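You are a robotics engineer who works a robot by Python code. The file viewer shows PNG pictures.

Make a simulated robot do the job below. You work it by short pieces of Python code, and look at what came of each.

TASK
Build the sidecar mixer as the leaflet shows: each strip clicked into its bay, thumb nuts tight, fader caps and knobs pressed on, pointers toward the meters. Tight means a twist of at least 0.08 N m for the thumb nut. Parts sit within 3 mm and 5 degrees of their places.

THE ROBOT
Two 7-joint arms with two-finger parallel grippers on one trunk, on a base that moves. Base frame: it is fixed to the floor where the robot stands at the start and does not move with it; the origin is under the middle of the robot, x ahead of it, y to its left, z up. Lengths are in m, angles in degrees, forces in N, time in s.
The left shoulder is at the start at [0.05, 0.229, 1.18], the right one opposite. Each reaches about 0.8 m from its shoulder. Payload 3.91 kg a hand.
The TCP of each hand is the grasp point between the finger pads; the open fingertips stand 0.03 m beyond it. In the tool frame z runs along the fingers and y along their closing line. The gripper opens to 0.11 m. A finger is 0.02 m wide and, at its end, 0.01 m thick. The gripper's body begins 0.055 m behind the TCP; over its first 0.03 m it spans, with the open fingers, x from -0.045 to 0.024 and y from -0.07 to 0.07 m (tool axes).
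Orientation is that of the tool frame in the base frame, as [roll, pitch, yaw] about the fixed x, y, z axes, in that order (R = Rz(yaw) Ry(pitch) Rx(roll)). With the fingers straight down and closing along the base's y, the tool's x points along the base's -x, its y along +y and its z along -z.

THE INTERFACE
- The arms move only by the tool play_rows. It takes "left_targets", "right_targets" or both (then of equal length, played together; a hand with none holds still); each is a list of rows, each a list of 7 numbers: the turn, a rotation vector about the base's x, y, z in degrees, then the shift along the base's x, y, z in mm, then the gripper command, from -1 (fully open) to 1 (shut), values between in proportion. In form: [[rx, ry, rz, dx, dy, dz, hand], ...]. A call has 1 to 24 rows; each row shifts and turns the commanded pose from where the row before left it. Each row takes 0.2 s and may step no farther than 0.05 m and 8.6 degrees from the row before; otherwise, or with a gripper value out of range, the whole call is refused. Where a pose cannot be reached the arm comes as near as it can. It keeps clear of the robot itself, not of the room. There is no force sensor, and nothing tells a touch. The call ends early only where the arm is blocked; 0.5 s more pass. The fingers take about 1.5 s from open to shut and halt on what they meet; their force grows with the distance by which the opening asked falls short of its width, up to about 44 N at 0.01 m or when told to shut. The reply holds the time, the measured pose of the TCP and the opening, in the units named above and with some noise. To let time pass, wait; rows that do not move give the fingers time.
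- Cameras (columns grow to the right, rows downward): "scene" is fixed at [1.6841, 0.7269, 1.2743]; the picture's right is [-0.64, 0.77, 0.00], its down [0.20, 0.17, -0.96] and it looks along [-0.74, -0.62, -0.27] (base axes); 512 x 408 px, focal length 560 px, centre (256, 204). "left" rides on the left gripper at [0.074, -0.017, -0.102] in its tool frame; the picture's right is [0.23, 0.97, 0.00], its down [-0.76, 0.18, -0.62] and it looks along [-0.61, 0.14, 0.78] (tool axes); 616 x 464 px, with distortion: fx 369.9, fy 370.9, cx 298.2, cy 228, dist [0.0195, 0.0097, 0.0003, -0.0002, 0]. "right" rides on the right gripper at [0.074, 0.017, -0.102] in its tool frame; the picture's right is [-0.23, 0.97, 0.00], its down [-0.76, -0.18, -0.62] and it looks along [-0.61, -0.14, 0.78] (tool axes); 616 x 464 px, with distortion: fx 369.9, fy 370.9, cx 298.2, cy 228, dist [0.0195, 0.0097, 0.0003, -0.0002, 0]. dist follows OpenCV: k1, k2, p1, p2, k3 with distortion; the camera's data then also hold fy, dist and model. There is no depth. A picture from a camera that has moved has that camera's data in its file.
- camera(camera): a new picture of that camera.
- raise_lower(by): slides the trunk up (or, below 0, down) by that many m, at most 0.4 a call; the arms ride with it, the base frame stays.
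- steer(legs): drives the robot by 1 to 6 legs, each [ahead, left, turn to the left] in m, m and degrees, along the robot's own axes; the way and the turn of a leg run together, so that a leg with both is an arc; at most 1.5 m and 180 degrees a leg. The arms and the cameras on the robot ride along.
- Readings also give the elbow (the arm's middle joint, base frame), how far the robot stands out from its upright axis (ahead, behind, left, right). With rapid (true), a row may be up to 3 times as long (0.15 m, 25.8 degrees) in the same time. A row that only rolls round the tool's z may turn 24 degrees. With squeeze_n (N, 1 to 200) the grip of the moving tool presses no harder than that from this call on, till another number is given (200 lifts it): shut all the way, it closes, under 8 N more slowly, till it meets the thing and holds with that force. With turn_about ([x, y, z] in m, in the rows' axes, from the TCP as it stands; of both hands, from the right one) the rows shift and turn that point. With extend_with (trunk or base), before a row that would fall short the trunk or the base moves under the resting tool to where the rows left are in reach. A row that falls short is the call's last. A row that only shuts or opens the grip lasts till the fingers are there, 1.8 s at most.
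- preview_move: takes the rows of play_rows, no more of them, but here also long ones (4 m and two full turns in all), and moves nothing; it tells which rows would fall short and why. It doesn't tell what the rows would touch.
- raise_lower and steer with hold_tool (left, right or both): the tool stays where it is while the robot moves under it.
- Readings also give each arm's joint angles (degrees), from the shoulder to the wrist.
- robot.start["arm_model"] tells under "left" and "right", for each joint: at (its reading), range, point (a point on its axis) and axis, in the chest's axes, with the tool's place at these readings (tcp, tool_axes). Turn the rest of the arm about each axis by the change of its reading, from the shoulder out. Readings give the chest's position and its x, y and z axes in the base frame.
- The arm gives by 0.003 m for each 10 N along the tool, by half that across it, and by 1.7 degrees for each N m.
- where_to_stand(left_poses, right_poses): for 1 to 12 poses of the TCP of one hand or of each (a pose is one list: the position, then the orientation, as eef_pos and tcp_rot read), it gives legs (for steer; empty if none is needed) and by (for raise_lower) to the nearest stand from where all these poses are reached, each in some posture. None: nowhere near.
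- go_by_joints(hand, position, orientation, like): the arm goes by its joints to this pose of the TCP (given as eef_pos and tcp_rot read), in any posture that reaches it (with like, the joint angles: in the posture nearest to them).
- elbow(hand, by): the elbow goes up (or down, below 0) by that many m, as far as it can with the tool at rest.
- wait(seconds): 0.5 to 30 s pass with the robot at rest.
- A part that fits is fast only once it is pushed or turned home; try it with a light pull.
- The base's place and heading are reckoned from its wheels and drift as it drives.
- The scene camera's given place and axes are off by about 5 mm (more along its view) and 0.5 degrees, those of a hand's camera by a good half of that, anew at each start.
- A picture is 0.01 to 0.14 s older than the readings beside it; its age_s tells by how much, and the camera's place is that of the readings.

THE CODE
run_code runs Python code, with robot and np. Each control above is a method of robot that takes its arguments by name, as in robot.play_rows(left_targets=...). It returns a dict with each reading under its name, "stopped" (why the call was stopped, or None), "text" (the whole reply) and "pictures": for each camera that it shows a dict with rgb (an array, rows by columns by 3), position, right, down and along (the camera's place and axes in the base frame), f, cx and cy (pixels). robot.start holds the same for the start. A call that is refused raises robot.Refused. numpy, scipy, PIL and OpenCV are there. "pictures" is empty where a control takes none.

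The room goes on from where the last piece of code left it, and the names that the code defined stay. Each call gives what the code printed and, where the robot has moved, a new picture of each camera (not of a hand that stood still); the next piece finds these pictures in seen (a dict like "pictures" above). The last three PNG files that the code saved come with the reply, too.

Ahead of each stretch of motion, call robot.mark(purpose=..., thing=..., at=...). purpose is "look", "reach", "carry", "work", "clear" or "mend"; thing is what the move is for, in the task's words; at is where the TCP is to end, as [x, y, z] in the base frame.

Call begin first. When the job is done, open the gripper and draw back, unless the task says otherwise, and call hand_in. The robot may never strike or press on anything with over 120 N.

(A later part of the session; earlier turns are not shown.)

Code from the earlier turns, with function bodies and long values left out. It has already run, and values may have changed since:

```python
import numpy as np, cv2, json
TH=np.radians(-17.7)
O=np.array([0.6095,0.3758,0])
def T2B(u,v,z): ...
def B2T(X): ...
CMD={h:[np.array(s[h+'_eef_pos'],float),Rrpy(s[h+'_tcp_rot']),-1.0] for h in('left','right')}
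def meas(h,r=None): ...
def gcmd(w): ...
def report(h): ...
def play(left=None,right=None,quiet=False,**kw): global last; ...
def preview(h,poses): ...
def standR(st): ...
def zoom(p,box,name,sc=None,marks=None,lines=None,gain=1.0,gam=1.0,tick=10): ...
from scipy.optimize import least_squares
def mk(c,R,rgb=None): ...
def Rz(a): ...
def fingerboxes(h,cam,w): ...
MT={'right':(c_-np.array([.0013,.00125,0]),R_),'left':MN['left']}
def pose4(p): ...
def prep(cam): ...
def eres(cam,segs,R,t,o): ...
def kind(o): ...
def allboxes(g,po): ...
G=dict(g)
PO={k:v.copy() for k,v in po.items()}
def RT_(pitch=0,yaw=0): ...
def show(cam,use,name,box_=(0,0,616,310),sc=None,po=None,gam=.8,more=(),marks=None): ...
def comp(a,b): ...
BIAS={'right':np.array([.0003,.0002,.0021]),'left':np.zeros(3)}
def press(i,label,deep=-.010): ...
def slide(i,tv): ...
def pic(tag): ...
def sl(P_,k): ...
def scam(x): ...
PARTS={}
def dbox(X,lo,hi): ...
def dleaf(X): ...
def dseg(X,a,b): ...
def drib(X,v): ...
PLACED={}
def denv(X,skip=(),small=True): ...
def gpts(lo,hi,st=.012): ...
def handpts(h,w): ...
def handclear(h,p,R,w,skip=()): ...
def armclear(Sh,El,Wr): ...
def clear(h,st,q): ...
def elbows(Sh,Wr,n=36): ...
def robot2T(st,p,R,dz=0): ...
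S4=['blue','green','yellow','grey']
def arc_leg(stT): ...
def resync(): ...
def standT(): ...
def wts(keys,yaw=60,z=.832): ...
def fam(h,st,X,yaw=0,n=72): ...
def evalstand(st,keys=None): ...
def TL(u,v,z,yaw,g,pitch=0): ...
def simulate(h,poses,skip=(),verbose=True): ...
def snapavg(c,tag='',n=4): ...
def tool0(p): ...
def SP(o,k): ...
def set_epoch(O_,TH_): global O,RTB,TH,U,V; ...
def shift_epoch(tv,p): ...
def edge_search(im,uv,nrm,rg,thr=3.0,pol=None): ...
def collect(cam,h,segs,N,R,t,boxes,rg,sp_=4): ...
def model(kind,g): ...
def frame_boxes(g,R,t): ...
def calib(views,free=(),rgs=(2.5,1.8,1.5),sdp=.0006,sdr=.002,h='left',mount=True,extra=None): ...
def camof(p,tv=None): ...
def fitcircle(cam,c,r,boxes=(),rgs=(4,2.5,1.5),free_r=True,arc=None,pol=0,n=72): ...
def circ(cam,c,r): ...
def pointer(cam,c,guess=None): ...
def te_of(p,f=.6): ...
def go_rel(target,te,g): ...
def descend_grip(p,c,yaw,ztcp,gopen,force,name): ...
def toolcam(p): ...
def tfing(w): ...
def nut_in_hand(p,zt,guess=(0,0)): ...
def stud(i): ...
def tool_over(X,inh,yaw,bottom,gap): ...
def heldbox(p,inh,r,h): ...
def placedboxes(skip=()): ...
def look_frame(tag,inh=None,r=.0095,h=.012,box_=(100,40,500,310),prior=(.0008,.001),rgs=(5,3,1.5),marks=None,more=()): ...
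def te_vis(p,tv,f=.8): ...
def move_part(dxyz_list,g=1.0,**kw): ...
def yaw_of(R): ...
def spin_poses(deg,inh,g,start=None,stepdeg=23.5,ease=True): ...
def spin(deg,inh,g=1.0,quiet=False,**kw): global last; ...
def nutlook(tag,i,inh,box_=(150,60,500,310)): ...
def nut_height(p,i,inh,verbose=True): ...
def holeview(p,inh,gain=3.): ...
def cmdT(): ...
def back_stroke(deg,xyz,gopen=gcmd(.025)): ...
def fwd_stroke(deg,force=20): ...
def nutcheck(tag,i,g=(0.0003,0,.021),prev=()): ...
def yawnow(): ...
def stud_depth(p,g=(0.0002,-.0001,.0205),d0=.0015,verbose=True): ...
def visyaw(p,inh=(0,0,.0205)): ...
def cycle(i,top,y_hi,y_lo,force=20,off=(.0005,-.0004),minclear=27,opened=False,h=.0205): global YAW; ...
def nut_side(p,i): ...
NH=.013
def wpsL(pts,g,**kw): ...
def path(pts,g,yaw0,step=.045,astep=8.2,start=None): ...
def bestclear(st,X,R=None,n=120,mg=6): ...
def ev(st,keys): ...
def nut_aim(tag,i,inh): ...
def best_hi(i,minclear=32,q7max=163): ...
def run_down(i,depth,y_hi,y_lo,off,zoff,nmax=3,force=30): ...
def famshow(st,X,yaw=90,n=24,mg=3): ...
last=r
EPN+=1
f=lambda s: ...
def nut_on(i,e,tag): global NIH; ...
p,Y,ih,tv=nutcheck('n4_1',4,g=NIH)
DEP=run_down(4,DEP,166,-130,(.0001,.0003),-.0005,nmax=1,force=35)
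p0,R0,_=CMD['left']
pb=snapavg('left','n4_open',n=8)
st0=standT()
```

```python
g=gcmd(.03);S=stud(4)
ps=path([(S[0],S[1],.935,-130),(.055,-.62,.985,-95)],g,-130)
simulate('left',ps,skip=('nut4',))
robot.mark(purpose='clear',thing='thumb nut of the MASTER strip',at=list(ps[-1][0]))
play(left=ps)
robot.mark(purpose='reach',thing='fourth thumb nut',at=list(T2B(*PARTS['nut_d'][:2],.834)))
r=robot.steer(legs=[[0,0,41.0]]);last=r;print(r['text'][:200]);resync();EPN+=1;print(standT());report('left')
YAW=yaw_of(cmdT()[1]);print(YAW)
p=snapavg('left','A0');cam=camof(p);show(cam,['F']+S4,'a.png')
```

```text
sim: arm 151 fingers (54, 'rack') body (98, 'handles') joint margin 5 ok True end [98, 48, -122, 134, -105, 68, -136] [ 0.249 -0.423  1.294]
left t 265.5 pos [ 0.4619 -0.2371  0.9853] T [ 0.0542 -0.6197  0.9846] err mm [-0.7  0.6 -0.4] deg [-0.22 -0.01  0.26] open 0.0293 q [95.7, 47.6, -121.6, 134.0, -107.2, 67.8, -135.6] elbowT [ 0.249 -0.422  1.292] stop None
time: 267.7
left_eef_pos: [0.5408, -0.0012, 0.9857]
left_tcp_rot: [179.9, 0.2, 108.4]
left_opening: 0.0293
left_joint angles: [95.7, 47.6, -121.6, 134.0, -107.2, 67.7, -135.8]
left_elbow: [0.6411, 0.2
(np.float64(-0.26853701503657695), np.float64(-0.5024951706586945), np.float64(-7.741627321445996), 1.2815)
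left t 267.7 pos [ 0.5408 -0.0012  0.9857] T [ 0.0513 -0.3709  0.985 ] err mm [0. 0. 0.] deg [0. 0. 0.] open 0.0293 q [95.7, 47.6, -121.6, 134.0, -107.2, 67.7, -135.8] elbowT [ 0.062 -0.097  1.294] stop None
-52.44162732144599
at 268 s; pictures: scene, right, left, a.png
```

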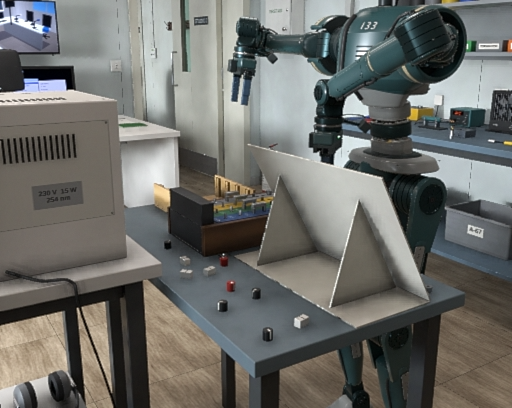

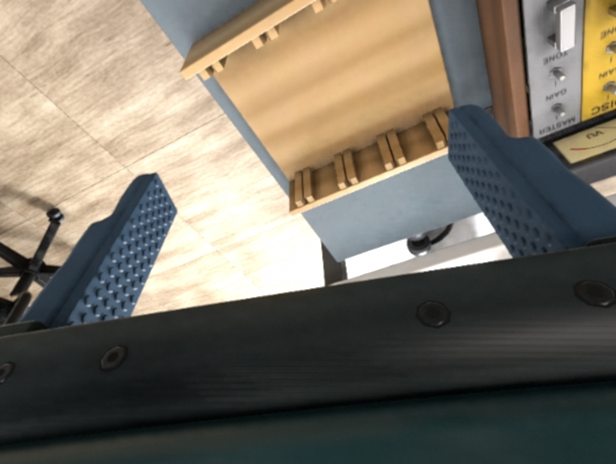

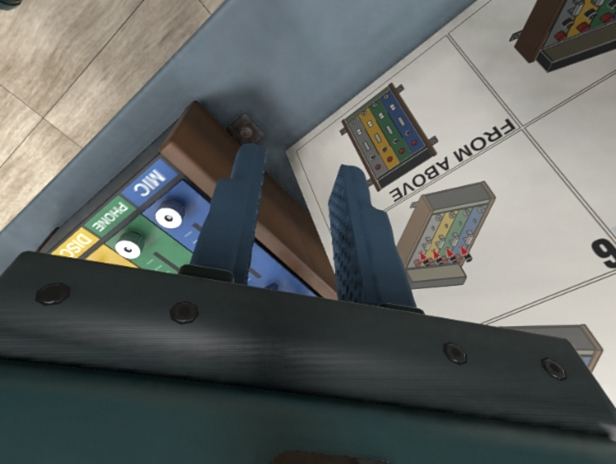

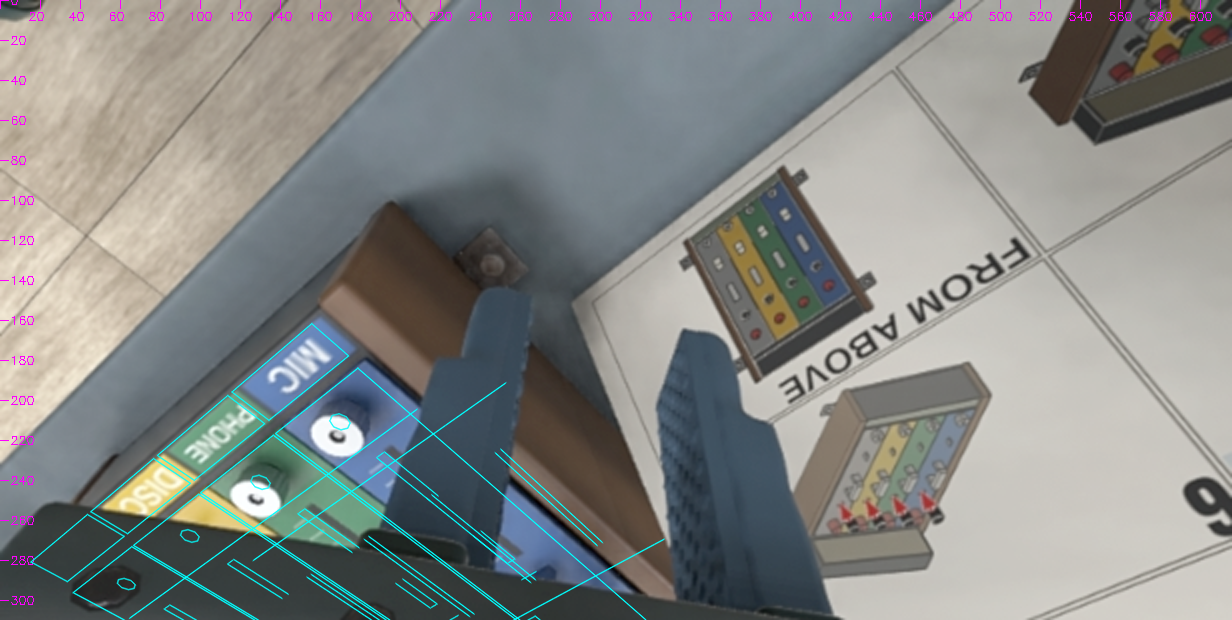

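```python
zoom(p,(330,70,450,200),'b.png',gam=.8,tick=0)
pr=snapavg('right','A0r')
def refit(pl,rgs=(10,6,4,2.5,1.5)):
    """base place (x,y,heading) from pictures, tool poses as read"""
    x=np.zeros(3);O_,TH_=O.copy(),TH
    def cams(x):
        out=[]
        for p in pl:
            R_=Rz(-(TH_+x[2]));pm=R_@(p['meas'][0]-O_-[x[0],x[1],0])+BIAS[p['cam']];Rm=R_@p['meas'][1].as_matrix();out.append(mk(*comp((pm,Rm),MT[p['cam']]),p['rgb']))
        return out
    sms=[prep(dict(rgb=p['rgb'])) for p in pl];M={k:model(k,G)[0] for k in 'FS'}
    for rg in rgs:
        EO=[]
        for k,(p,cam) in enumerate(zip(pl,cams(x))):
            cam=dict(cam,sm=sms[k]);bx=allboxes(G,PO)+fingerboxes(p['cam'],cam,p['w']+.004)+placedboxes()+list(p.get('occ',[]))
            for o in PO: EO.append((k,o,collect(cam,p['cam'],*model(kind(o),G),*pose4(PO[o]),bx,rg,6)))
        def f(x):
            cs=cams(x);return np.concatenate([eres(cs[k],M[kind(o)],*pose4(PO[o]),e_)/max(.7,rg/3) for k,o,e_ in EO]+[x/[.02,.02,.05]])
        so=least_squares(f,x,x_scale=.003,loss='cauchy');x=so.x
    print('refit',x[:2]*1000,np.degrees(x[2]),'n',len(so.fun),'med',np.median(np.abs(so.fun))*.7)
    set_epoch(O_+[x[0],x[1],0],TH_+x[2])
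refit([p,pr])
A=[]
for q,b in ((p,(60,150,340,300)),(pr,(470,0,616,180))):
    cam=camof(q);cam['bx']=allboxes(G,PO)+fingerboxes(q['cam'],cam,q['w'])+placedboxes();show(cam,['F']+S4,'a.png' if q is p else 'c.png',b)
print(standT())
```

```text
refit [-2.8368  5.3846] 0.5398511383939419 n 216 med 0.2864035768627621
(np.float64(-0.26885214356116705), np.float64(-0.5041398002886777), np.float64(-8.281478459839938), 1.2815)
at 268 s; pictures: b.png, a.png, c.png
```

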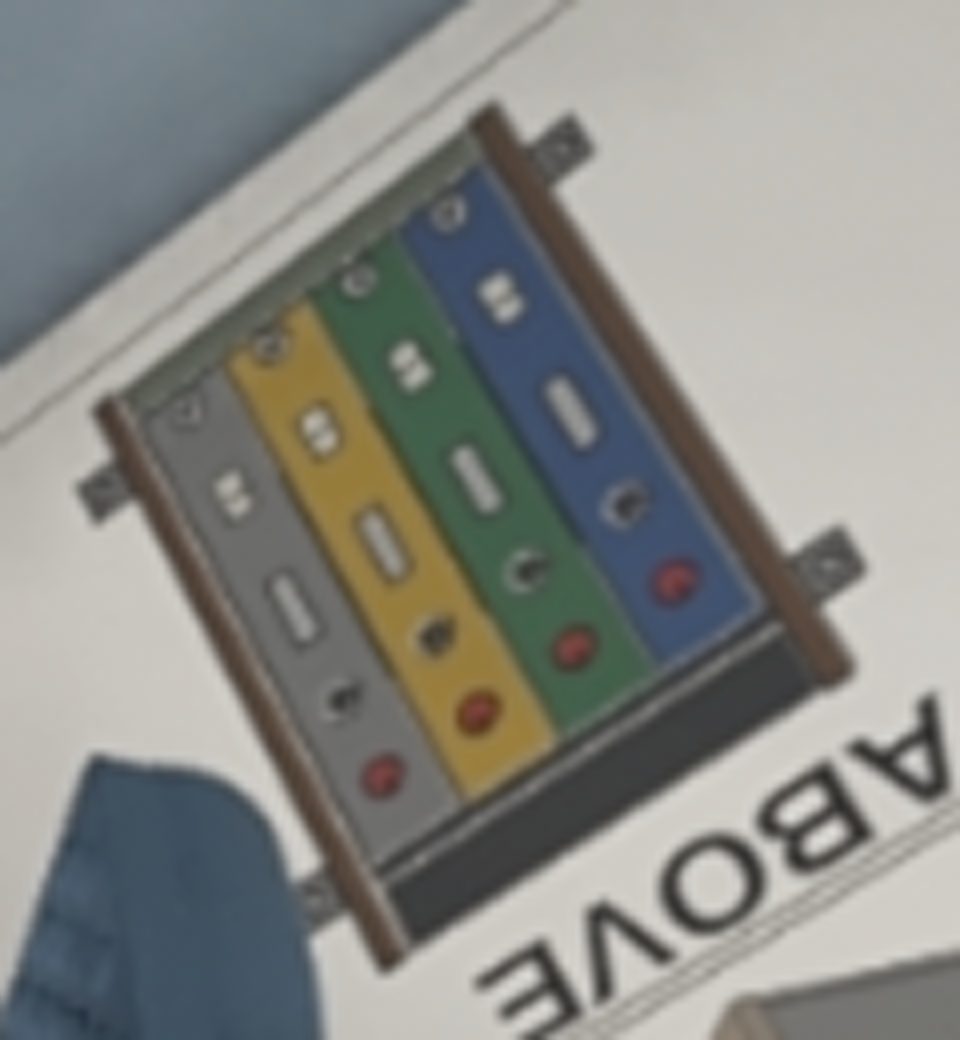

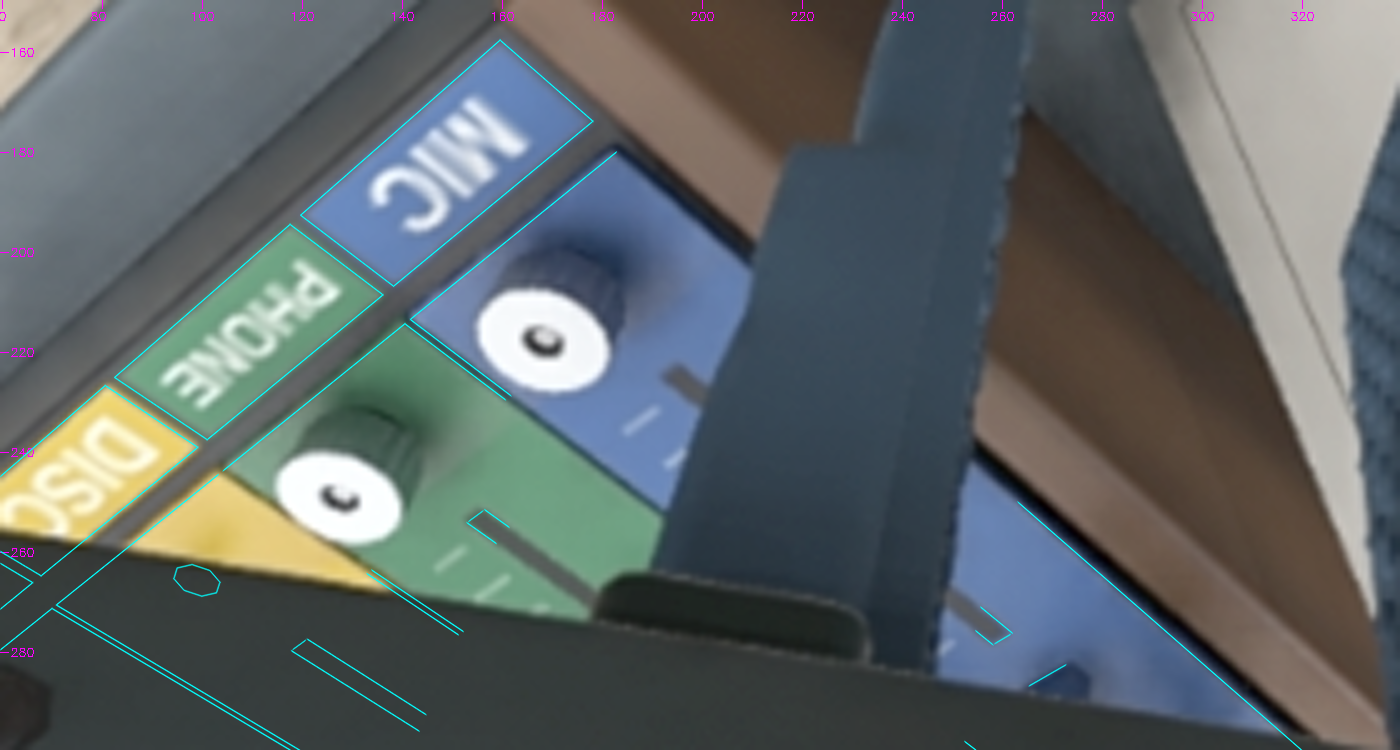

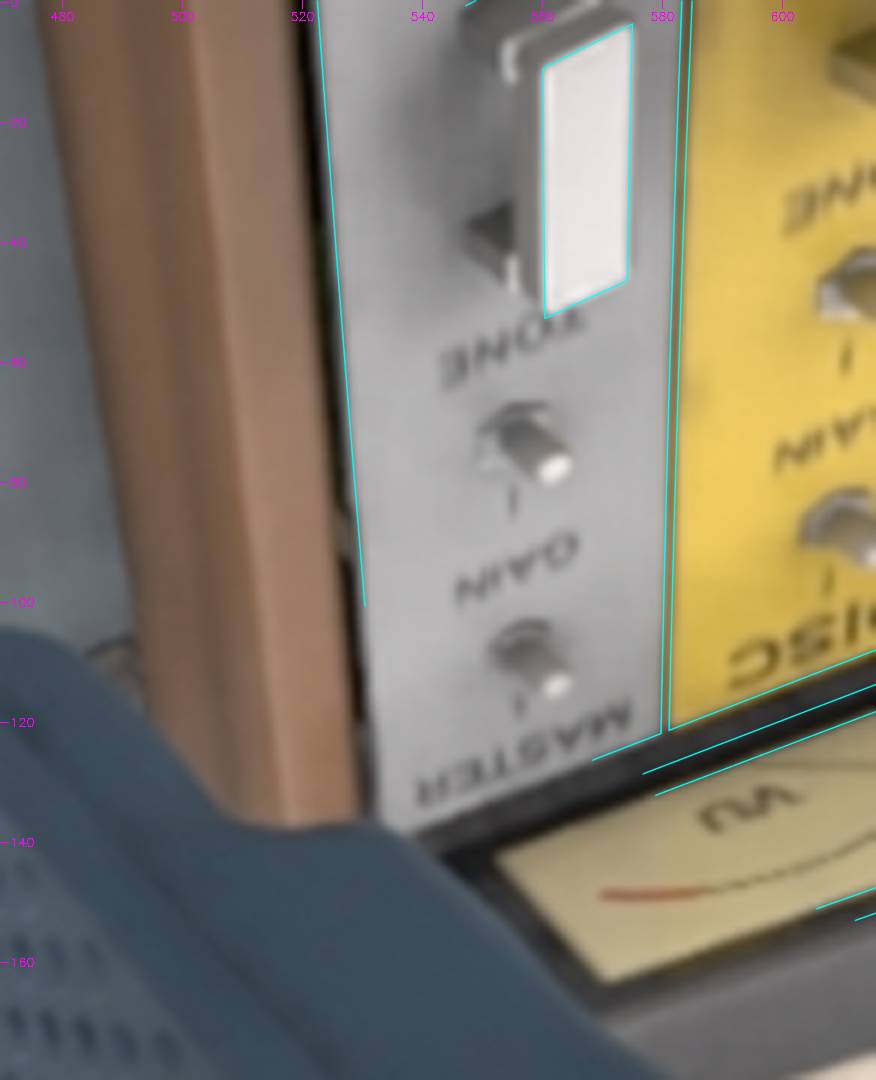

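```python
YAW=yaw_of(cmdT()[1]);c=PARTS['nut_d'];yw=15
ps=path([(.05,-.12,.95,yw-8),(c[0]-.006,c[1]-.004,.905,yw),(c[0]-.004,c[1]-.002,.868,yw)],g,YAW)
o=simulate('left',ps+[TL(c[0],c[1],.8335,yw,g)],skip=('nut_d',))
for x in o: print(x)
preview('left',ps+[TL(c[0],c[1],.8335,yw,g)])
```

```text
sim: arm 100 fingers (17, 'leaflet') body (27, 'leaflet') joint margin 0 ok True end [93, 86, -147, 98, -100, 37, -140] [-0.107  0.018  1.266]
(0, True, 182, (89, 'leaflet'), (103, 'leaflet'), 9, [96, 51, -123, 135, -108, 68, -135], array([ 0.054, -0.083,  1.292]))
(1, True, 180, (88, 'leaflet'), (104, 'leaflet'), 8, [96, 59, -125, 136, -110, 68, -133], array([ 0.025, -0.053,  1.289]))
(2, True, 178, (88, 'leaflet'), (103, 'leaflet'), 8, [97, 67, -127, 136, -111, 67, -133], array([-0.008, -0.027,  1.286]))
(3, True, 176, (88, 'leaflet'), (101, 'leaflet'), 8, [98, 75, -128, 136, -112, 67, -133], array([-0.044, -0.005,  1.281]))
(4, True, 174, (89, 'leaflet'), (100, 'leaflet'), 9, [98, 82, -129, 135, -112, 68, -134], array([-0.081,  0.011,  1.277]))
(5, True, 172, (89, 'leaflet'), (100, 'leaflet'), 11, [99, 89, -130, 133, -112, 68, -135], array([-0.116,  0.021,  1.271]))
(6, True, 170, (90, 'leaflet'), (101, 'leaflet'), 14, [99, 95, -129, 130, -111, 68, -136], array([-0.147,  0.026,  1.266]))
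(7, True, 168, (88, 'leaflet'), (99, 'leaflet'), 17, [100, 100, -129, 127, -110, 68, -136], array([-0.173,  0.028,  1.262]))
(8, True, 160, (79, 'leaflet'), (89, 'leaflet'), 17, [99, 102, -130, 121, -109, 65, -139], array([-0.186,  0.028,  1.26 ]))
(9, True, 148, (65, 'leaflet'), (76, 'leaflet'), 15, [98, 102, -132, 114, -107, 61, -142], array([-0.188,  0.028,  1.26 ]))
(10, True, 131, (48, 'leaflet'), (59, 'leaflet'), 11, [98, 99, -136, 107, -105, 53, -143], array([-0.171,  0.028,  1.262]))
(11, True, 120, (36, 'leaflet'), (48, 'leaflet'), 6, [96, 95, -141, 104, -104, 48, -142], array([-0.151,  0.026,  1.264]))
(12, True, 100, (17, 'leaflet'), (27, 'leaflet'), 0, [93, 86, -147, 98, -100, 37, -140], array([-0.107,  0.018,  1.266]))
every row is in reach
at 268 s; pictures: scene
```

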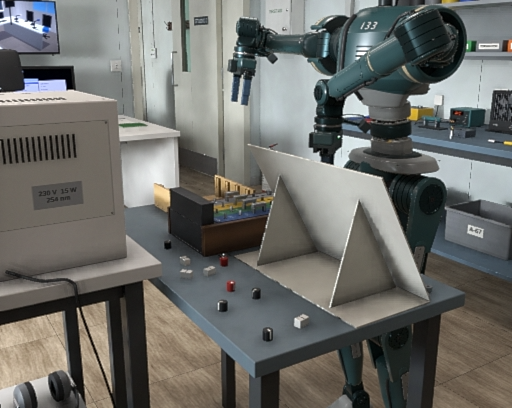

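```python
play(left=ps);YAW=yw
p=snapavg('left','nut_d hover');cam=camof(p)
c,r,n_,e=fitcircle(cam,PARTS['nut_d'],.0086,boxes=fingerboxes('left',cam,p['w']),rgs=(12,8,4,2.5,1.5),pol=0);print('nut_d',c,r,n_,e)
zoom(cam,(180,60,420,260),'a.png',lines=[circ(cam,c,r)],gam=.7,tick=20);
o=simulate('left',path([(c[0],c[1],.8335,yw)],g,yw,step=.012),skip=('nut_d',))
```

```text
left t 271.0 pos [0.6529 0.3135 0.8709] T [ 0.058  -0.0416  0.8702] err mm [-0.  -0.5  2.2] deg [-0.    0.   -0.28] open 0.0293 q [84.9, 93.9, -130.3, 103.8, -103.0, 46.2, -141.6] elbowT [-0.146  0.029  1.271] stop None
nut_d [ 0.0582 -0.0426  0.8125] 0.008581199541725634 72 0.04438130177217589
sim: arm 103 fingers (21, 'leaflet') body (31, 'leaflet') joint margin 12 ok True end [81, 87, -135, 99, -102, 37, -139] [-0.111  0.019  1.265]
at 271 s; pictures: scene, left, a.png
```

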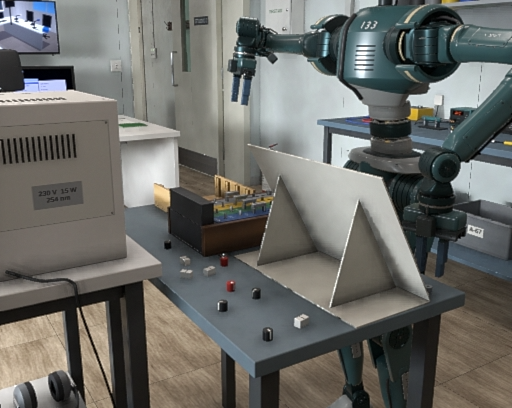

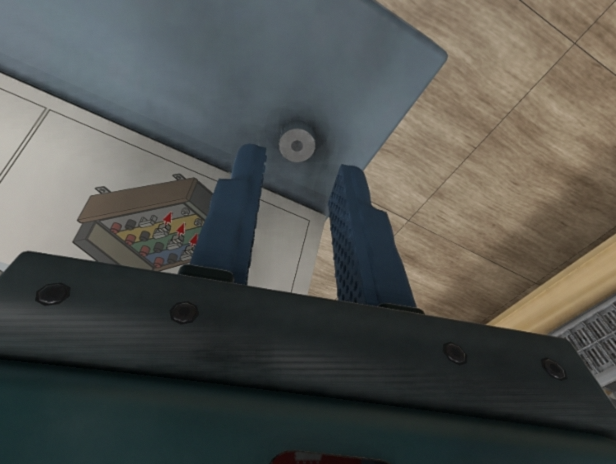

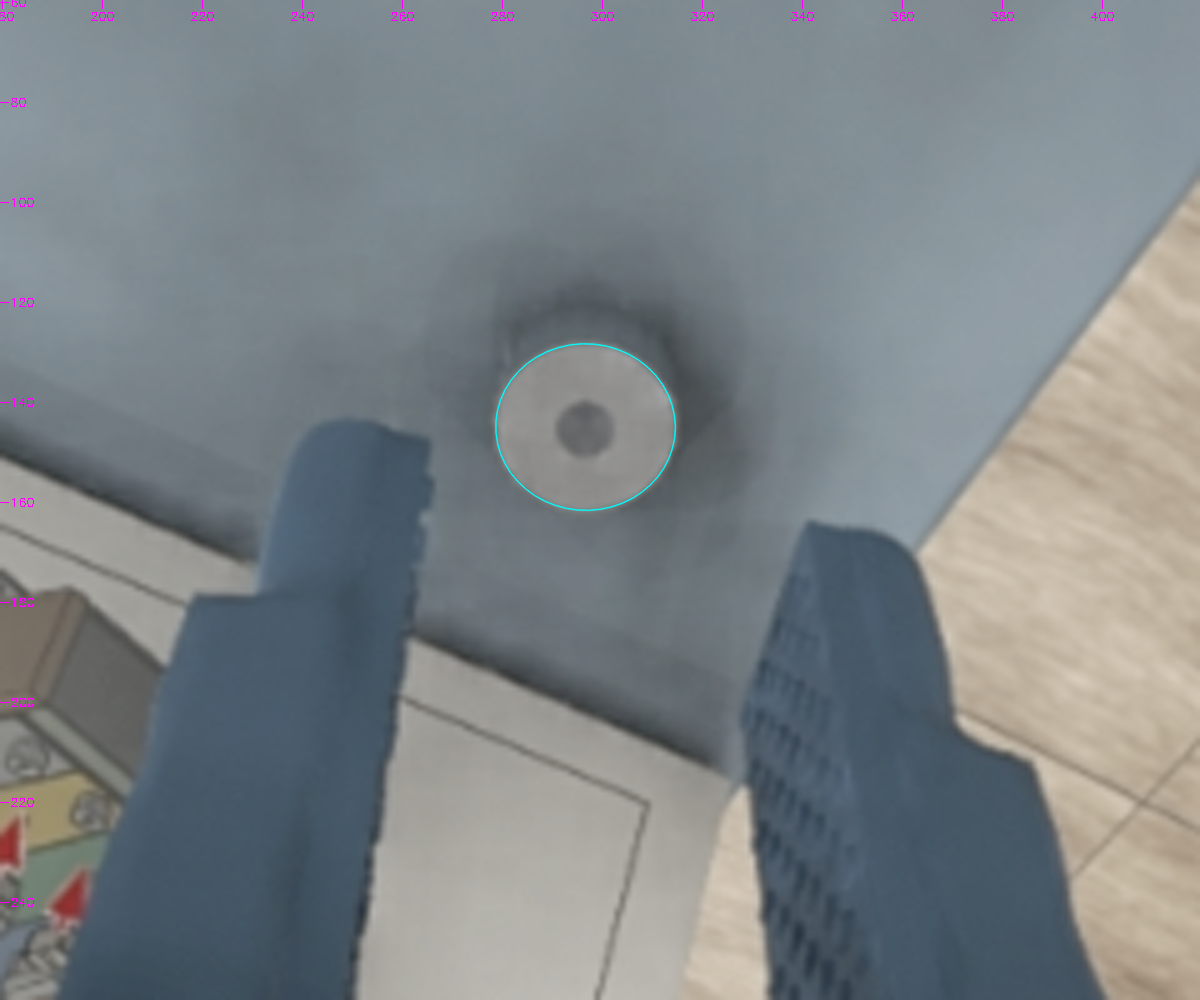

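```python
PARTS['nut_d']=c
descend_grip(p,c,yw,.8335,g,20,'nut_d')
p=snapavg('left','nut_d gripped');tv=tool0(p);print(tv[0])
NIH=nut_in_hand(p,tv[0][2]-.8125)
zoom(p,(230,120,370,230),'a.png',sc=7,gam=.7,tick=0);
Y2=228
t,R=tool_over(stud(3),NIH,Y2,NIH[2]+NH,.0045);t=t+[0,0,-.0005]
f=lambda s:yw+(Y2-yw)*s
ps=path([(c[0],c[1],.865,yw),(.05,-.10,.935,f(.12)),(.05,-.50,.965,f(.85)),(t[0],t[1],t[2]+.022,Y2),(t[0],t[1],t[2],Y2)],1.0,yw)
o=simulate('left',ps,skip=('nut_d',))
for x in o[::2]+o[-1:]: print(x)
print(B2T(meas('right')[0]))
```

```text
sim: arm 103 fingers (21, 'leaflet') body (30, 'leaflet') joint margin 12 ok True end [81, 87, -135, 98, -102, 37, -139] [-0.109  0.019  1.264]
left t 273.8 pos [0.6534 0.3123 0.8337] T [ 0.0588 -0.0426  0.833 ] err mm [ 0.7 -0.5  1.2] deg [-0.1   0.01 -0.28] open 0.0161 q [79.9, 86.7, -133.6, 98.3, -101.9, 37.3, -139.0] elbowT [-0.108  0.021  1.263] stop None
[ 0.0588 -0.0426  0.833 ]
nut in hand [ 0.64 -0.11 20.54] r 2.79 48 rim [ 0.64 -0.17 20.54] r 8.57
sim: arm 113 fingers (23, 'nut4') body (40, 'leaflet') joint margin 10 ok True end [67, 10, -99, 101, -115, 82, 152] [ 0.102 -0.292  1.161]
(0, True, 113, (33, 'leaflet'), (40, 'leaflet'), 15, [83, 91, -132, 102, -103, 42, -140], array([-0.13 ,  0.024,  1.269]))
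(2, True, 141, (59, 'rib1'), (66, 'leaflet'), 21, [87, 98, -126, 113, -107, 54, -122], array([-0.165,  0.028,  1.273]))
(4, True, 160, (78, 'leaflet'), (83, 'leaflet'), 22, [90, 100, -123, 122, -109, 62, -99], array([-0.173,  0.028,  1.272]))
(6, True, 162, (80, 'leaflet'), (81, 'leaflet'), 17, [90, 95, -125, 127, -112, 63, -73], array([-0.146,  0.026,  1.272]))
(8, True, 163, (82, 'leaflet'), (83, 'leaflet'), 14, [90, 88, -126, 130, -115, 64, -46], array([-0.111,  0.02 ,  1.272]))
(10, True, 165, (85, 'leaflet'), (87, 'leaflet'), 11, [89, 80, -125, 133, -116, 65, -20], array([-0.069,  0.006,  1.271]))
(12, True, 167, (85, 'leaflet'), (85, 'leaflet'), 10, [88, 71, -123, 134, -117, 66, 6], array([-0.027, -0.015,  1.268]))
(14, True, 168, (85, 'leaflet'), (88, 'leaflet'), 10, [85, 62, -119, 134, -116, 68, 30], array([ 0.012, -0.042,  1.26 ]))
(16, True, 170, (87, 'leaflet'), (82, 'leaflet'), 11, [83, 53, -115, 133, -115, 71, 53], array([ 0.046, -0.075,  1.25 ]))
(18, True, 171, (81, 'nut1'), (77, 'leaflet'), 14, [80, 45, -111, 130, -114, 74, 74], array([ 0.072, -0.112,  1.238]))
(20, True, 170, (54, 'nut1'), (77, 'leaflet'), 18, [78, 37, -107, 126, -112, 77, 94], array([ 0.091, -0.151,  1.225]))
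(22, True, 155, (46, 'nut1'), (86, 'leaflet'), 22, [76, 29, -103, 122, -111, 80, 112], array([ 0.104, -0.19 ,  1.212]))
(24, True, 140, (42, 'nut2'), (99, 'leaflet'), 29, [74, 21, -100, 115, -111, 82, 129], array([ 0.11 , -0.23 ,  1.197]))
(26, True, 129, (32, 'nut2'), (116, 'handles'), 27, [71, 14, -98, 108, -112, 84, 145], array([ 0.109, -0.271,  1.18 ]))
(28, True, 124, (23, 'nut4'), (90, 'nut4'), 20, [67, 10, -99, 101, -115, 82, 152], array([ 0.102, -0.292,  1.161]))
(28, True, 124, (23, 'nut4'), (90, 'nut4'), 20, [67, 10, -99, 101, -115, 82, 152], array([ 0.102, -0.292,  1.161]))
[ 0.0287 -0.8184  1.1456]
at 274 s; pictures: scene, left, a.png
```

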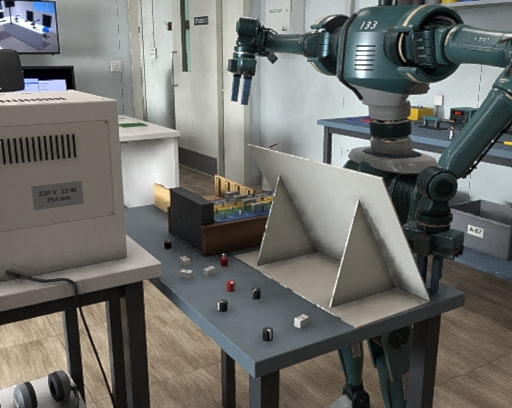

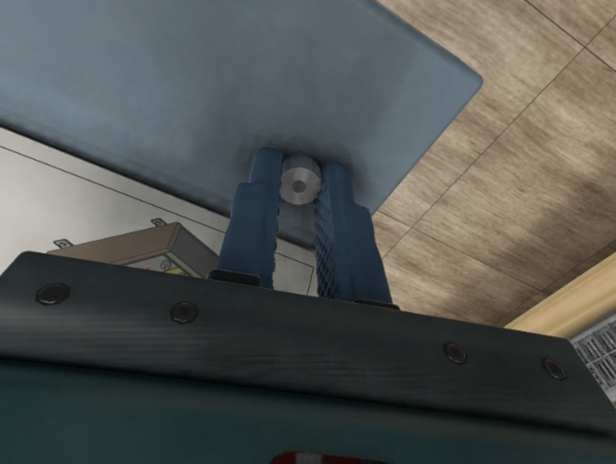

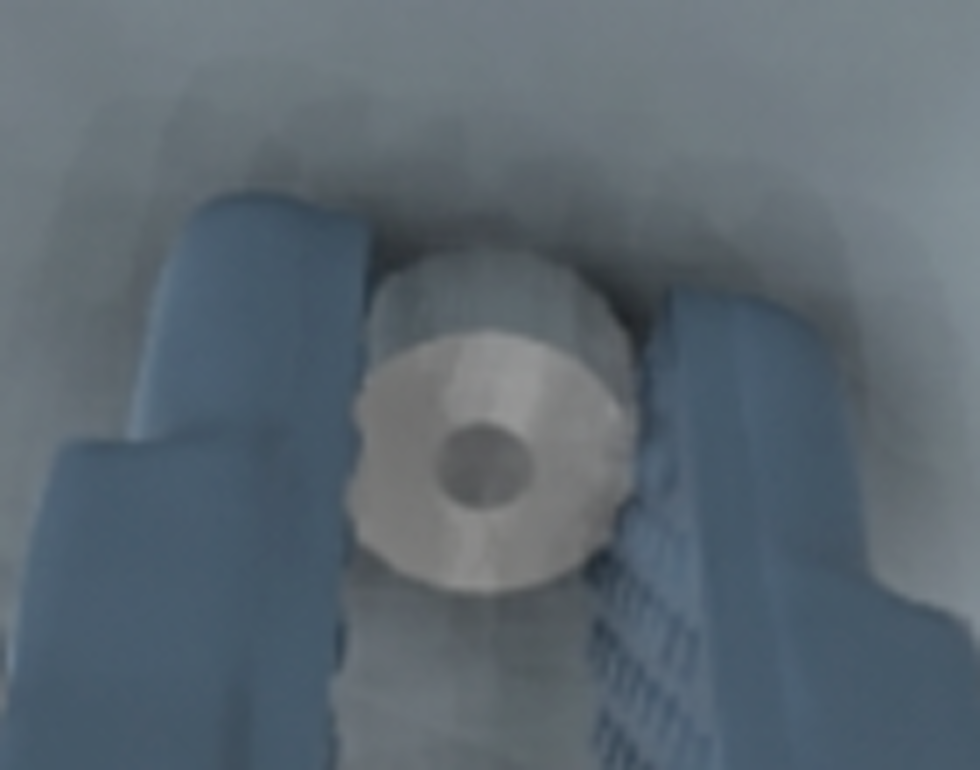

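```python
del PARTS['nut_d']
Y2=235
t,R=tool_over(stud(3),NIH,Y2,NIH[2]+NH,.0055);t=t+[0,0,-.0005]
f=lambda s:yw+(Y2-yw)*s
ps=path([(c[0],c[1],.865,yw),(.05,-.10,.935,f(.12)),(.05,-.50,.965,f(.85)),(t[0],t[1],t[2]+.022,Y2),(t[0],t[1],t[2],Y2)],1.0,yw)
robot.mark(purpose='carry',thing='thumb nut onto the stud of the DISC strip',at=list(T2B(*t)))
play(left=ps);YAW=Y2
p,cam,tv,NIH,e=nut_aim('n3 hover',3,NIH)
```

```text
left t 280.7 pos [ 0.4702 -0.1973  0.9244] T [ 0.0479 -0.584   0.9237] err mm [-1.9  0.3  0.1] deg [ 0.06 -0.08 -0.18] open 0.0161 q [62.0, 10.0, -93.6, 101.2, -118.7, 87.5, 155.9] elbowT [ 0.089 -0.289  1.137] stop None
locate n 513 med px 0.17 corr [ 2.4  -1.32 -0.14] [ 0.03  0.44 -0.36] sd mm [0.22 0.16 0.08]
  vis-meas [ 1.13 -1.08  0.05  0.03  0.44 -0.36]
  vis-cmd [-0.78 -1.37  0.16  0.11  0.38 -0.54]
nut in hand [ 0.72 -0.14 20.54] r 2.77 48 rim [ 0.73 -0.19 20.54] r 8.59
nut bottom - stud top [-0.98 -1.23  5.16] tilt 0.4
at 281 s; pictures: scene, left, a.png
```

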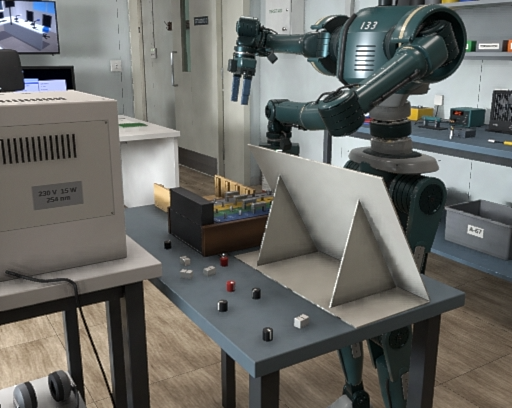

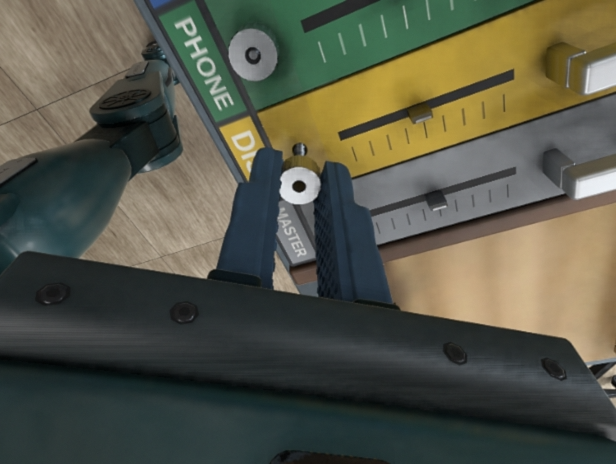

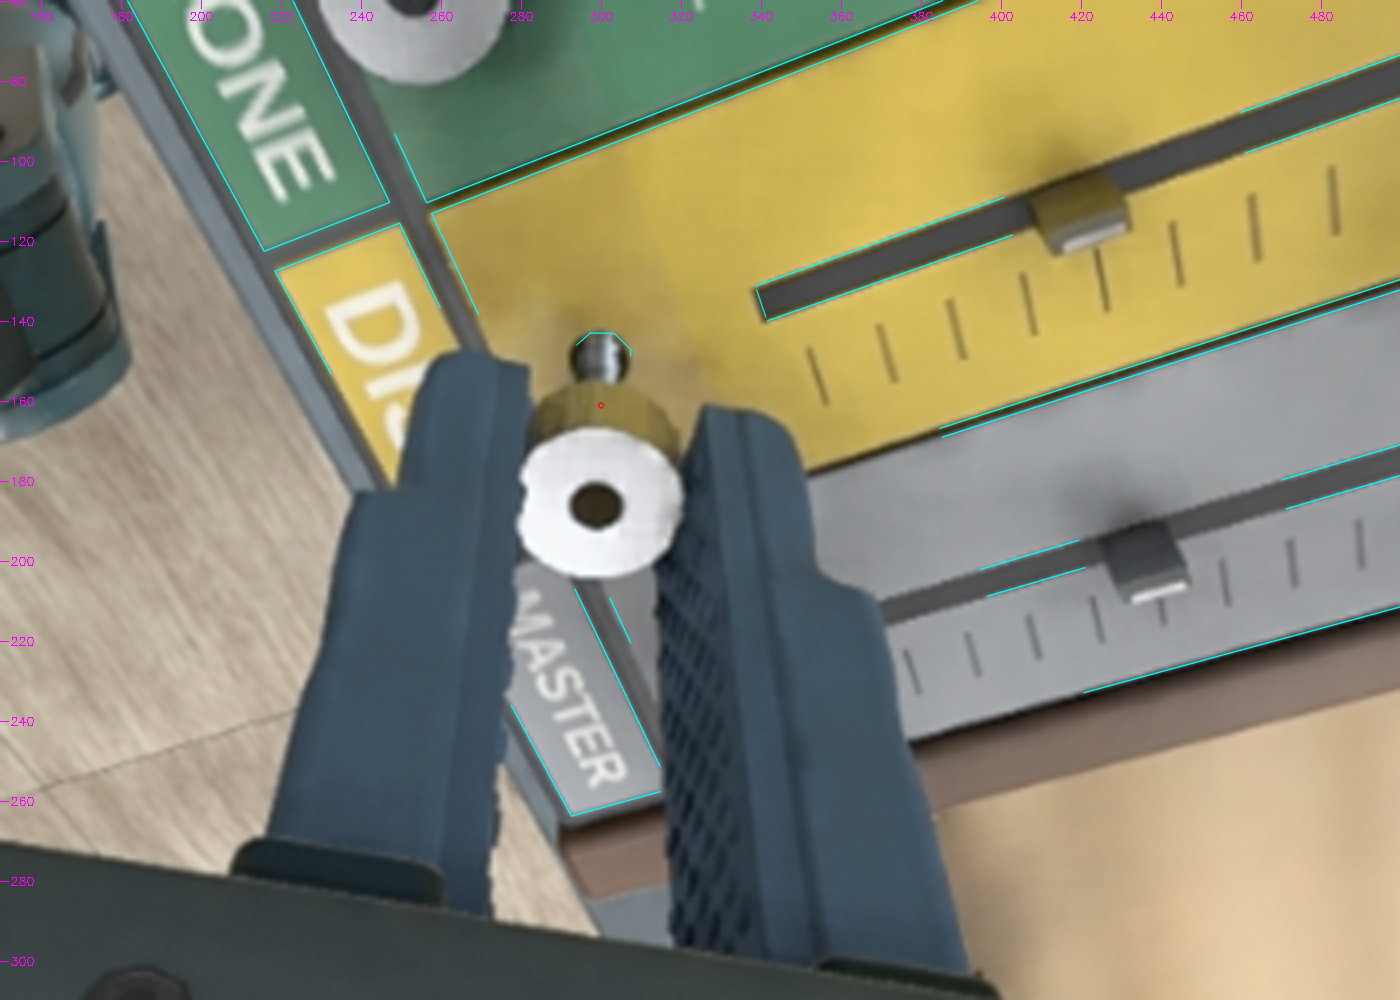

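```python
DEP=nut_on(3,e,'n3')
```

```text
left t 281.6 pos [ 0.4706 -0.1967  0.9168] T [ 0.0481 -0.5833  0.9161] err mm [-2.3  0.2  0.2] deg [ 0.06 -0.08  0.12] open 0.0161 q [61.4, 10.3, -94.0, 100.8, -119.4, 86.8, 155.9] elbowT [ 0.087 -0.287  1.135] stop None
locate n 543 med px 0.19 corr [ 2.23 -0.01  0.8 ] [ 0.06  0.36 -0.18] sd mm [0.24 0.16 0.09]
  vis-meas [ 1.34  0.19  0.9   0.06  0.36 -0.18]
  vis-cmd [-0.85 -0.38  1.06  0.15  0.3  -0.06]
nut in hand [ 0.72 -0.14 20.54] r 2.77 48 rim [ 0.71 -0.18 20.54] r 8.61
nut bottom - stud top [-0.54  0.76 -1.59] tilt 0.33
dz -0.007356487518459949
left t 282.1 pos [ 0.4713 -0.1972  0.9124] T [ 0.0489 -0.5835  0.9117] err mm [-1.5  0.   3.1] deg [-0.14  0.02  0.12] open 0.0161 q [60.9, 10.3, -94.3, 100.0, -119.9, 86.0, 155.4] elbowT [ 0.086 -0.283  1.132] stop None
locate n 542 med px 0.19 corr [ 1.88 -0.55 -0.46] [ 0.18  0.45 -0.27] sd mm [0.22 0.08 0.08]
  vis-meas [ 0.7  -0.08 -0.45  0.18  0.45 -0.27]
  vis-cmd [-0.73 -0.53  2.67  0.04  0.43 -0.15]
nut in hand [ 0.62 -0.1  20.54] r 2.77 48 rim [ 0.61 -0.14 20.54] r 8.59
nut bottom - stud top [-0.46  0.07 -7.35] tilt 0.43
n3 thread nut top above plate 16.69 miss -0.39 r 8.58 in hand [ 0.69 -0.16 20.4 ] tcp above plate 37.09
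n3 thread stud depth 4.60 contrast 45
at 282 s; pictures: scene, left, a.png
```

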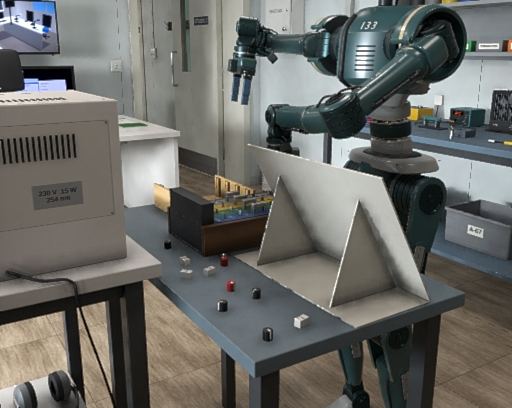

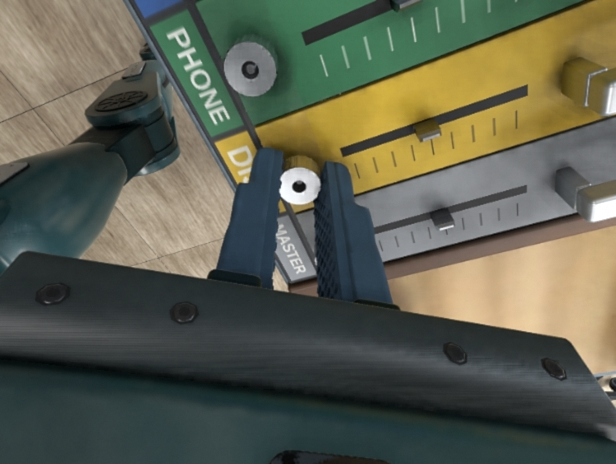

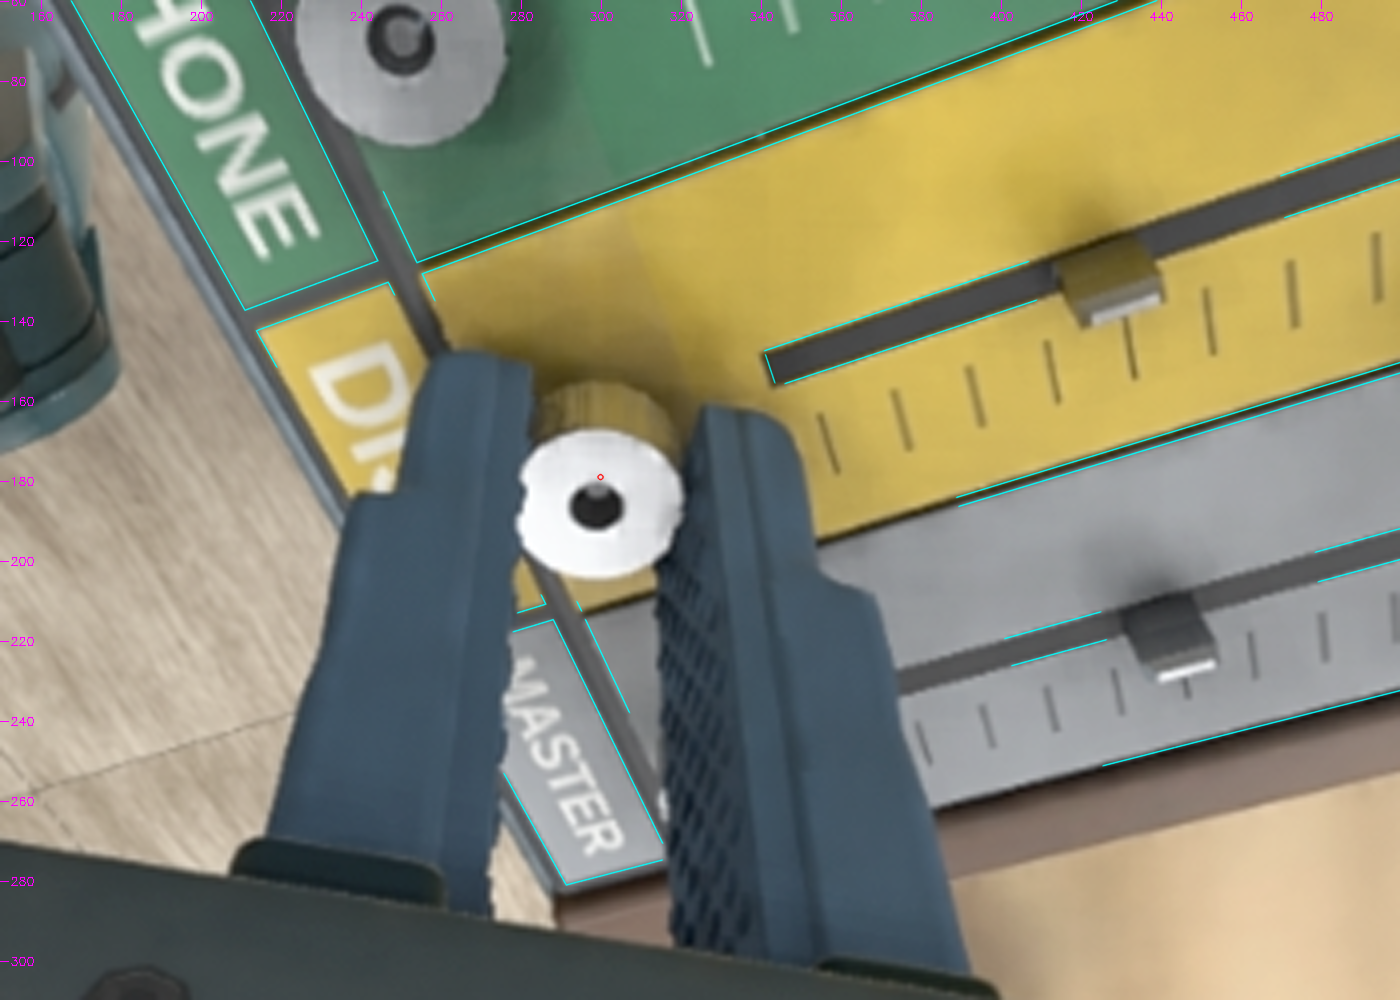

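```python
ps,_,_=spin_poses(-332,[0,0,0],1.0);o=simulate('left',ps)
robot.mark(purpose='work',thing='screw the thumb nut down on the DISC strip',at=list(T2B(*stud(3)[:2],0.908)))
assert o[-1][6][6]>-165
spin(-332,np.array([.0006,-.0001,0]),squeeze_n=30);YAW=-97
p,Y,ih,tv=nutcheck('n3_1',3,g=NIH);DEP=stud_depth(p,g=ih)
print(best_hi(3))
```

```text
sim: arm 122 fingers (19, 'nut4') body (76, 'nut2') joint margin 5 ok True end [89, 0, -124, 100, -98, 57, -167] [ 0.119 -0.343  1.266]
Traceback (most recent call last):
  File "code134", line 3, in <module>
    assert o[-1][6][6]>-165
           ^^^^^^^^^^^^^^^^
AssertionError
at 282 s; pictures: none, as the robot has not moved
```

```python
spin(-328,np.array([.0006,-.0001,0]),squeeze_n=30);YAW=-93
p,Y,ih,tv=nutcheck('n3_1',3,g=NIH);DEP=stud_depth(p,g=ih)
print(best_hi(3))
```

```text
left t 285.4 pos [ 0.4724 -0.1979  0.9123] T [ 0.0502 -0.5839  0.9116] err mm [-0.7 -0.5  3. ] deg [-0.24  0.2  -0.08] open 0.016 q [89.1, 0.9, -123.1, 100.4, -97.6, 57.4, -162.6] elbowT [ 0.12  -0.341  1.264] stop None
n3_1 nut top above plate 15.73 miss -0.39 r 8.58 in hand [ 0.41 -0.09 20.78] tcp above plate 36.51
vis-cmd [-0.73 -0.29  2.1  -0.37  0.5  -0.1 ] chest [0.1966, -0.0183, 1.279]
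n3_1 stud depth 3.90 contrast 36
(242, (66, True, 120, (22, 'nut2'), (76, 'nut4'), 9, [62, 10, -95, 100, -119, 85, 163], array([ 0.089, -0.287,  1.133])))
at 285 s; pictures: scene, left, a.png
```

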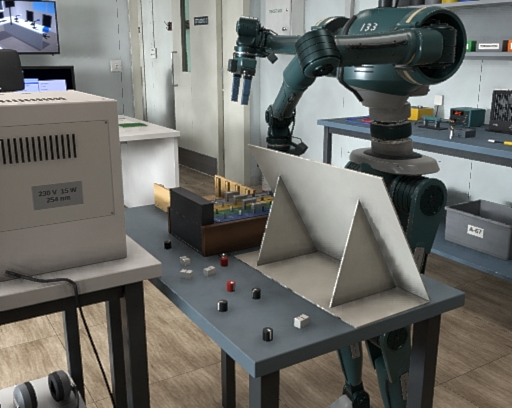

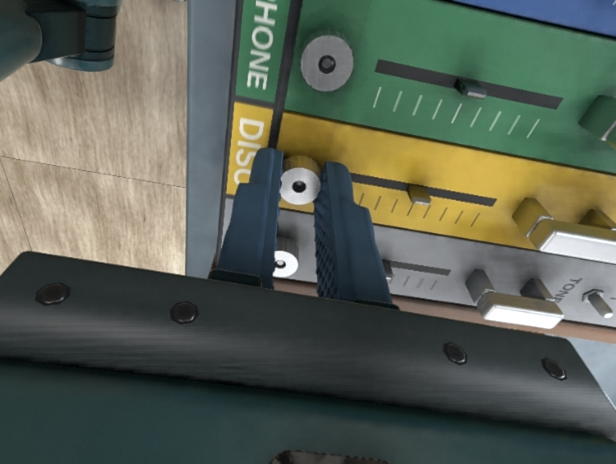

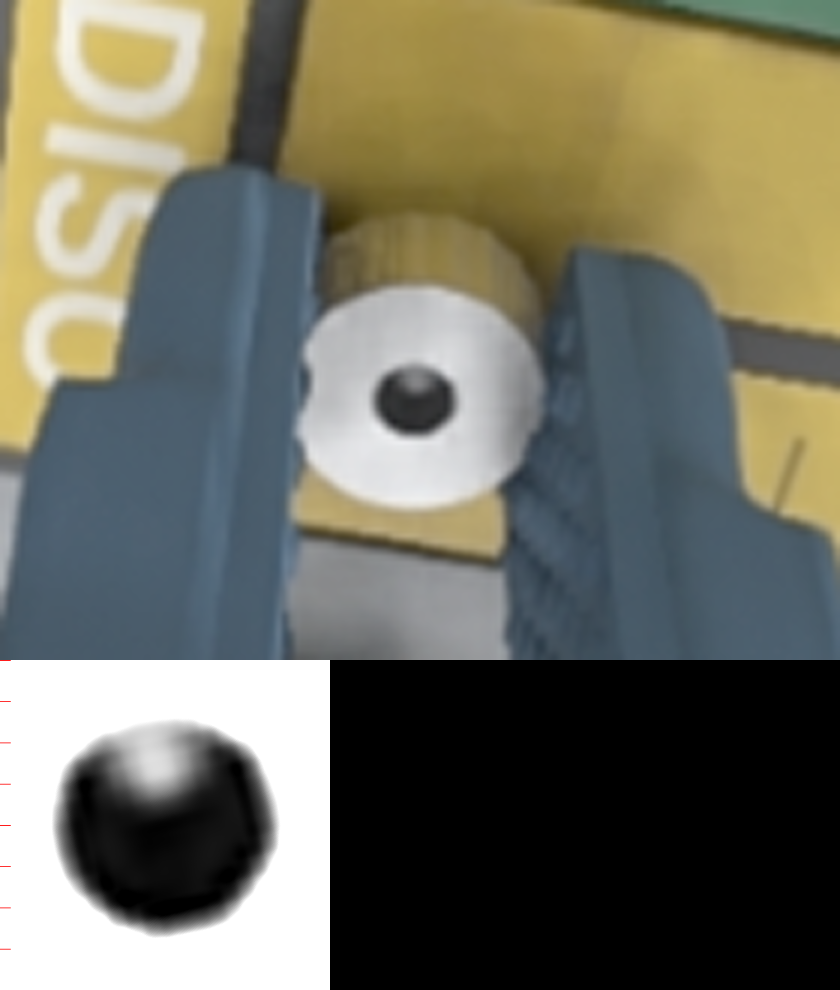

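```python
DEP=run_down(3,.0039,240,-93,(.0003,.0004),.0005)
DEP=run_down(3,DEP,135,-93,(.0003,.0004),-.0003,nmax=1,force=35)
p0,R0,_=CMD['left'];play(left=[(p0,R0,gcmd(.028))],quiet=True)
pb=snapavg('left','n3_open',n=8);print('open  ',visyaw(pb),last['left_joint angles']);stud_depth(pb);Y,ih,cam,tv=nut_height(pb,3,np.array([0,0,.0205]))
zoom(pb,(160,0,480,300),'b.png',gam=.8,tick=0);
```

```text
t 294.7 low elbow [ 0.09  -0.287  1.132] q [89.5, 0.7, -123.3, 100.4, -97.1, 57.6, -163.0] open 0.0164 None
n3_121 nut top above plate 15.10 miss -0.37 r 8.59 in hand [-1.39 -0.09 19.98] tcp above plate 35.08
vis-cmd [-0.28  0.88 -0.62  0.13  0.6  -0.47] chest [0.1976, -0.0172, 1.2775]
n3_121 stud depth 3.20 contrast 55
t 303.1 low elbow [ 0.088 -0.287  1.136] q [88.3, 0.6, -123.5, 99.6, -98.2, 57.4, -162.7] open 0.0162 None
n3_122 nut top above plate 14.30 miss -0.40 r 8.60 in hand [-0.54 -0.1  20.22] tcp above plate 34.52
vis-cmd [-0.39  0.06 -0.48  0.02  0.52 -0.26] chest [0.1973, -0.0181, 1.2833]
n3_122 stud depth 2.40 contrast 79
t 312.5 low elbow [ 0.083 -0.288  1.132] q [89.1, 0.7, -123.7, 100.0, -97.3, 56.7, -163.3] open 0.016 None
n3_123 nut top above plate 13.56 miss -0.38 r 8.60 in hand [-0.39 -0.09 20.2 ] tcp above plate 33.75
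vis-cmd [-0.28  0.01 -0.45 -0.24  0.78 -0.62] chest [0.198, -0.0177, 1.2792]
n3_123 stud depth 1.80 contrast 98
t 319.6 low elbow [ 0.113 -0.303  1.187] q [88.4, 0.9, -123.1, 99.9, -98.0, 57.6, -162.9] open 0.016 None
n3_124 nut top above plate 13.21 miss -0.42 r 8.60 in hand [-0.02 -0.1  21.55] tcp above plate 34.75
vis-cmd [-0.42 -0.39  0.35 -0.15  0.53 -0.26] chest [0.1979, -0.0173, 1.2815]
n3_124 stud depth 1.40 contrast 103
open   [-0.   -0.26 -0.02 -0.13  0.29 -0.22] [88.4, 0.9, -123.1, 99.9, -98.1, 57.7, -162.9]
n3_open stud depth 1.40 contrast 103
n3_open nut top above plate 13.20 miss -0.35 r 8.58 in hand [-0.17 -0.53 21.19] tcp above plate 34.38
at 320 s; pictures: scene, left, a.png, b.png
```

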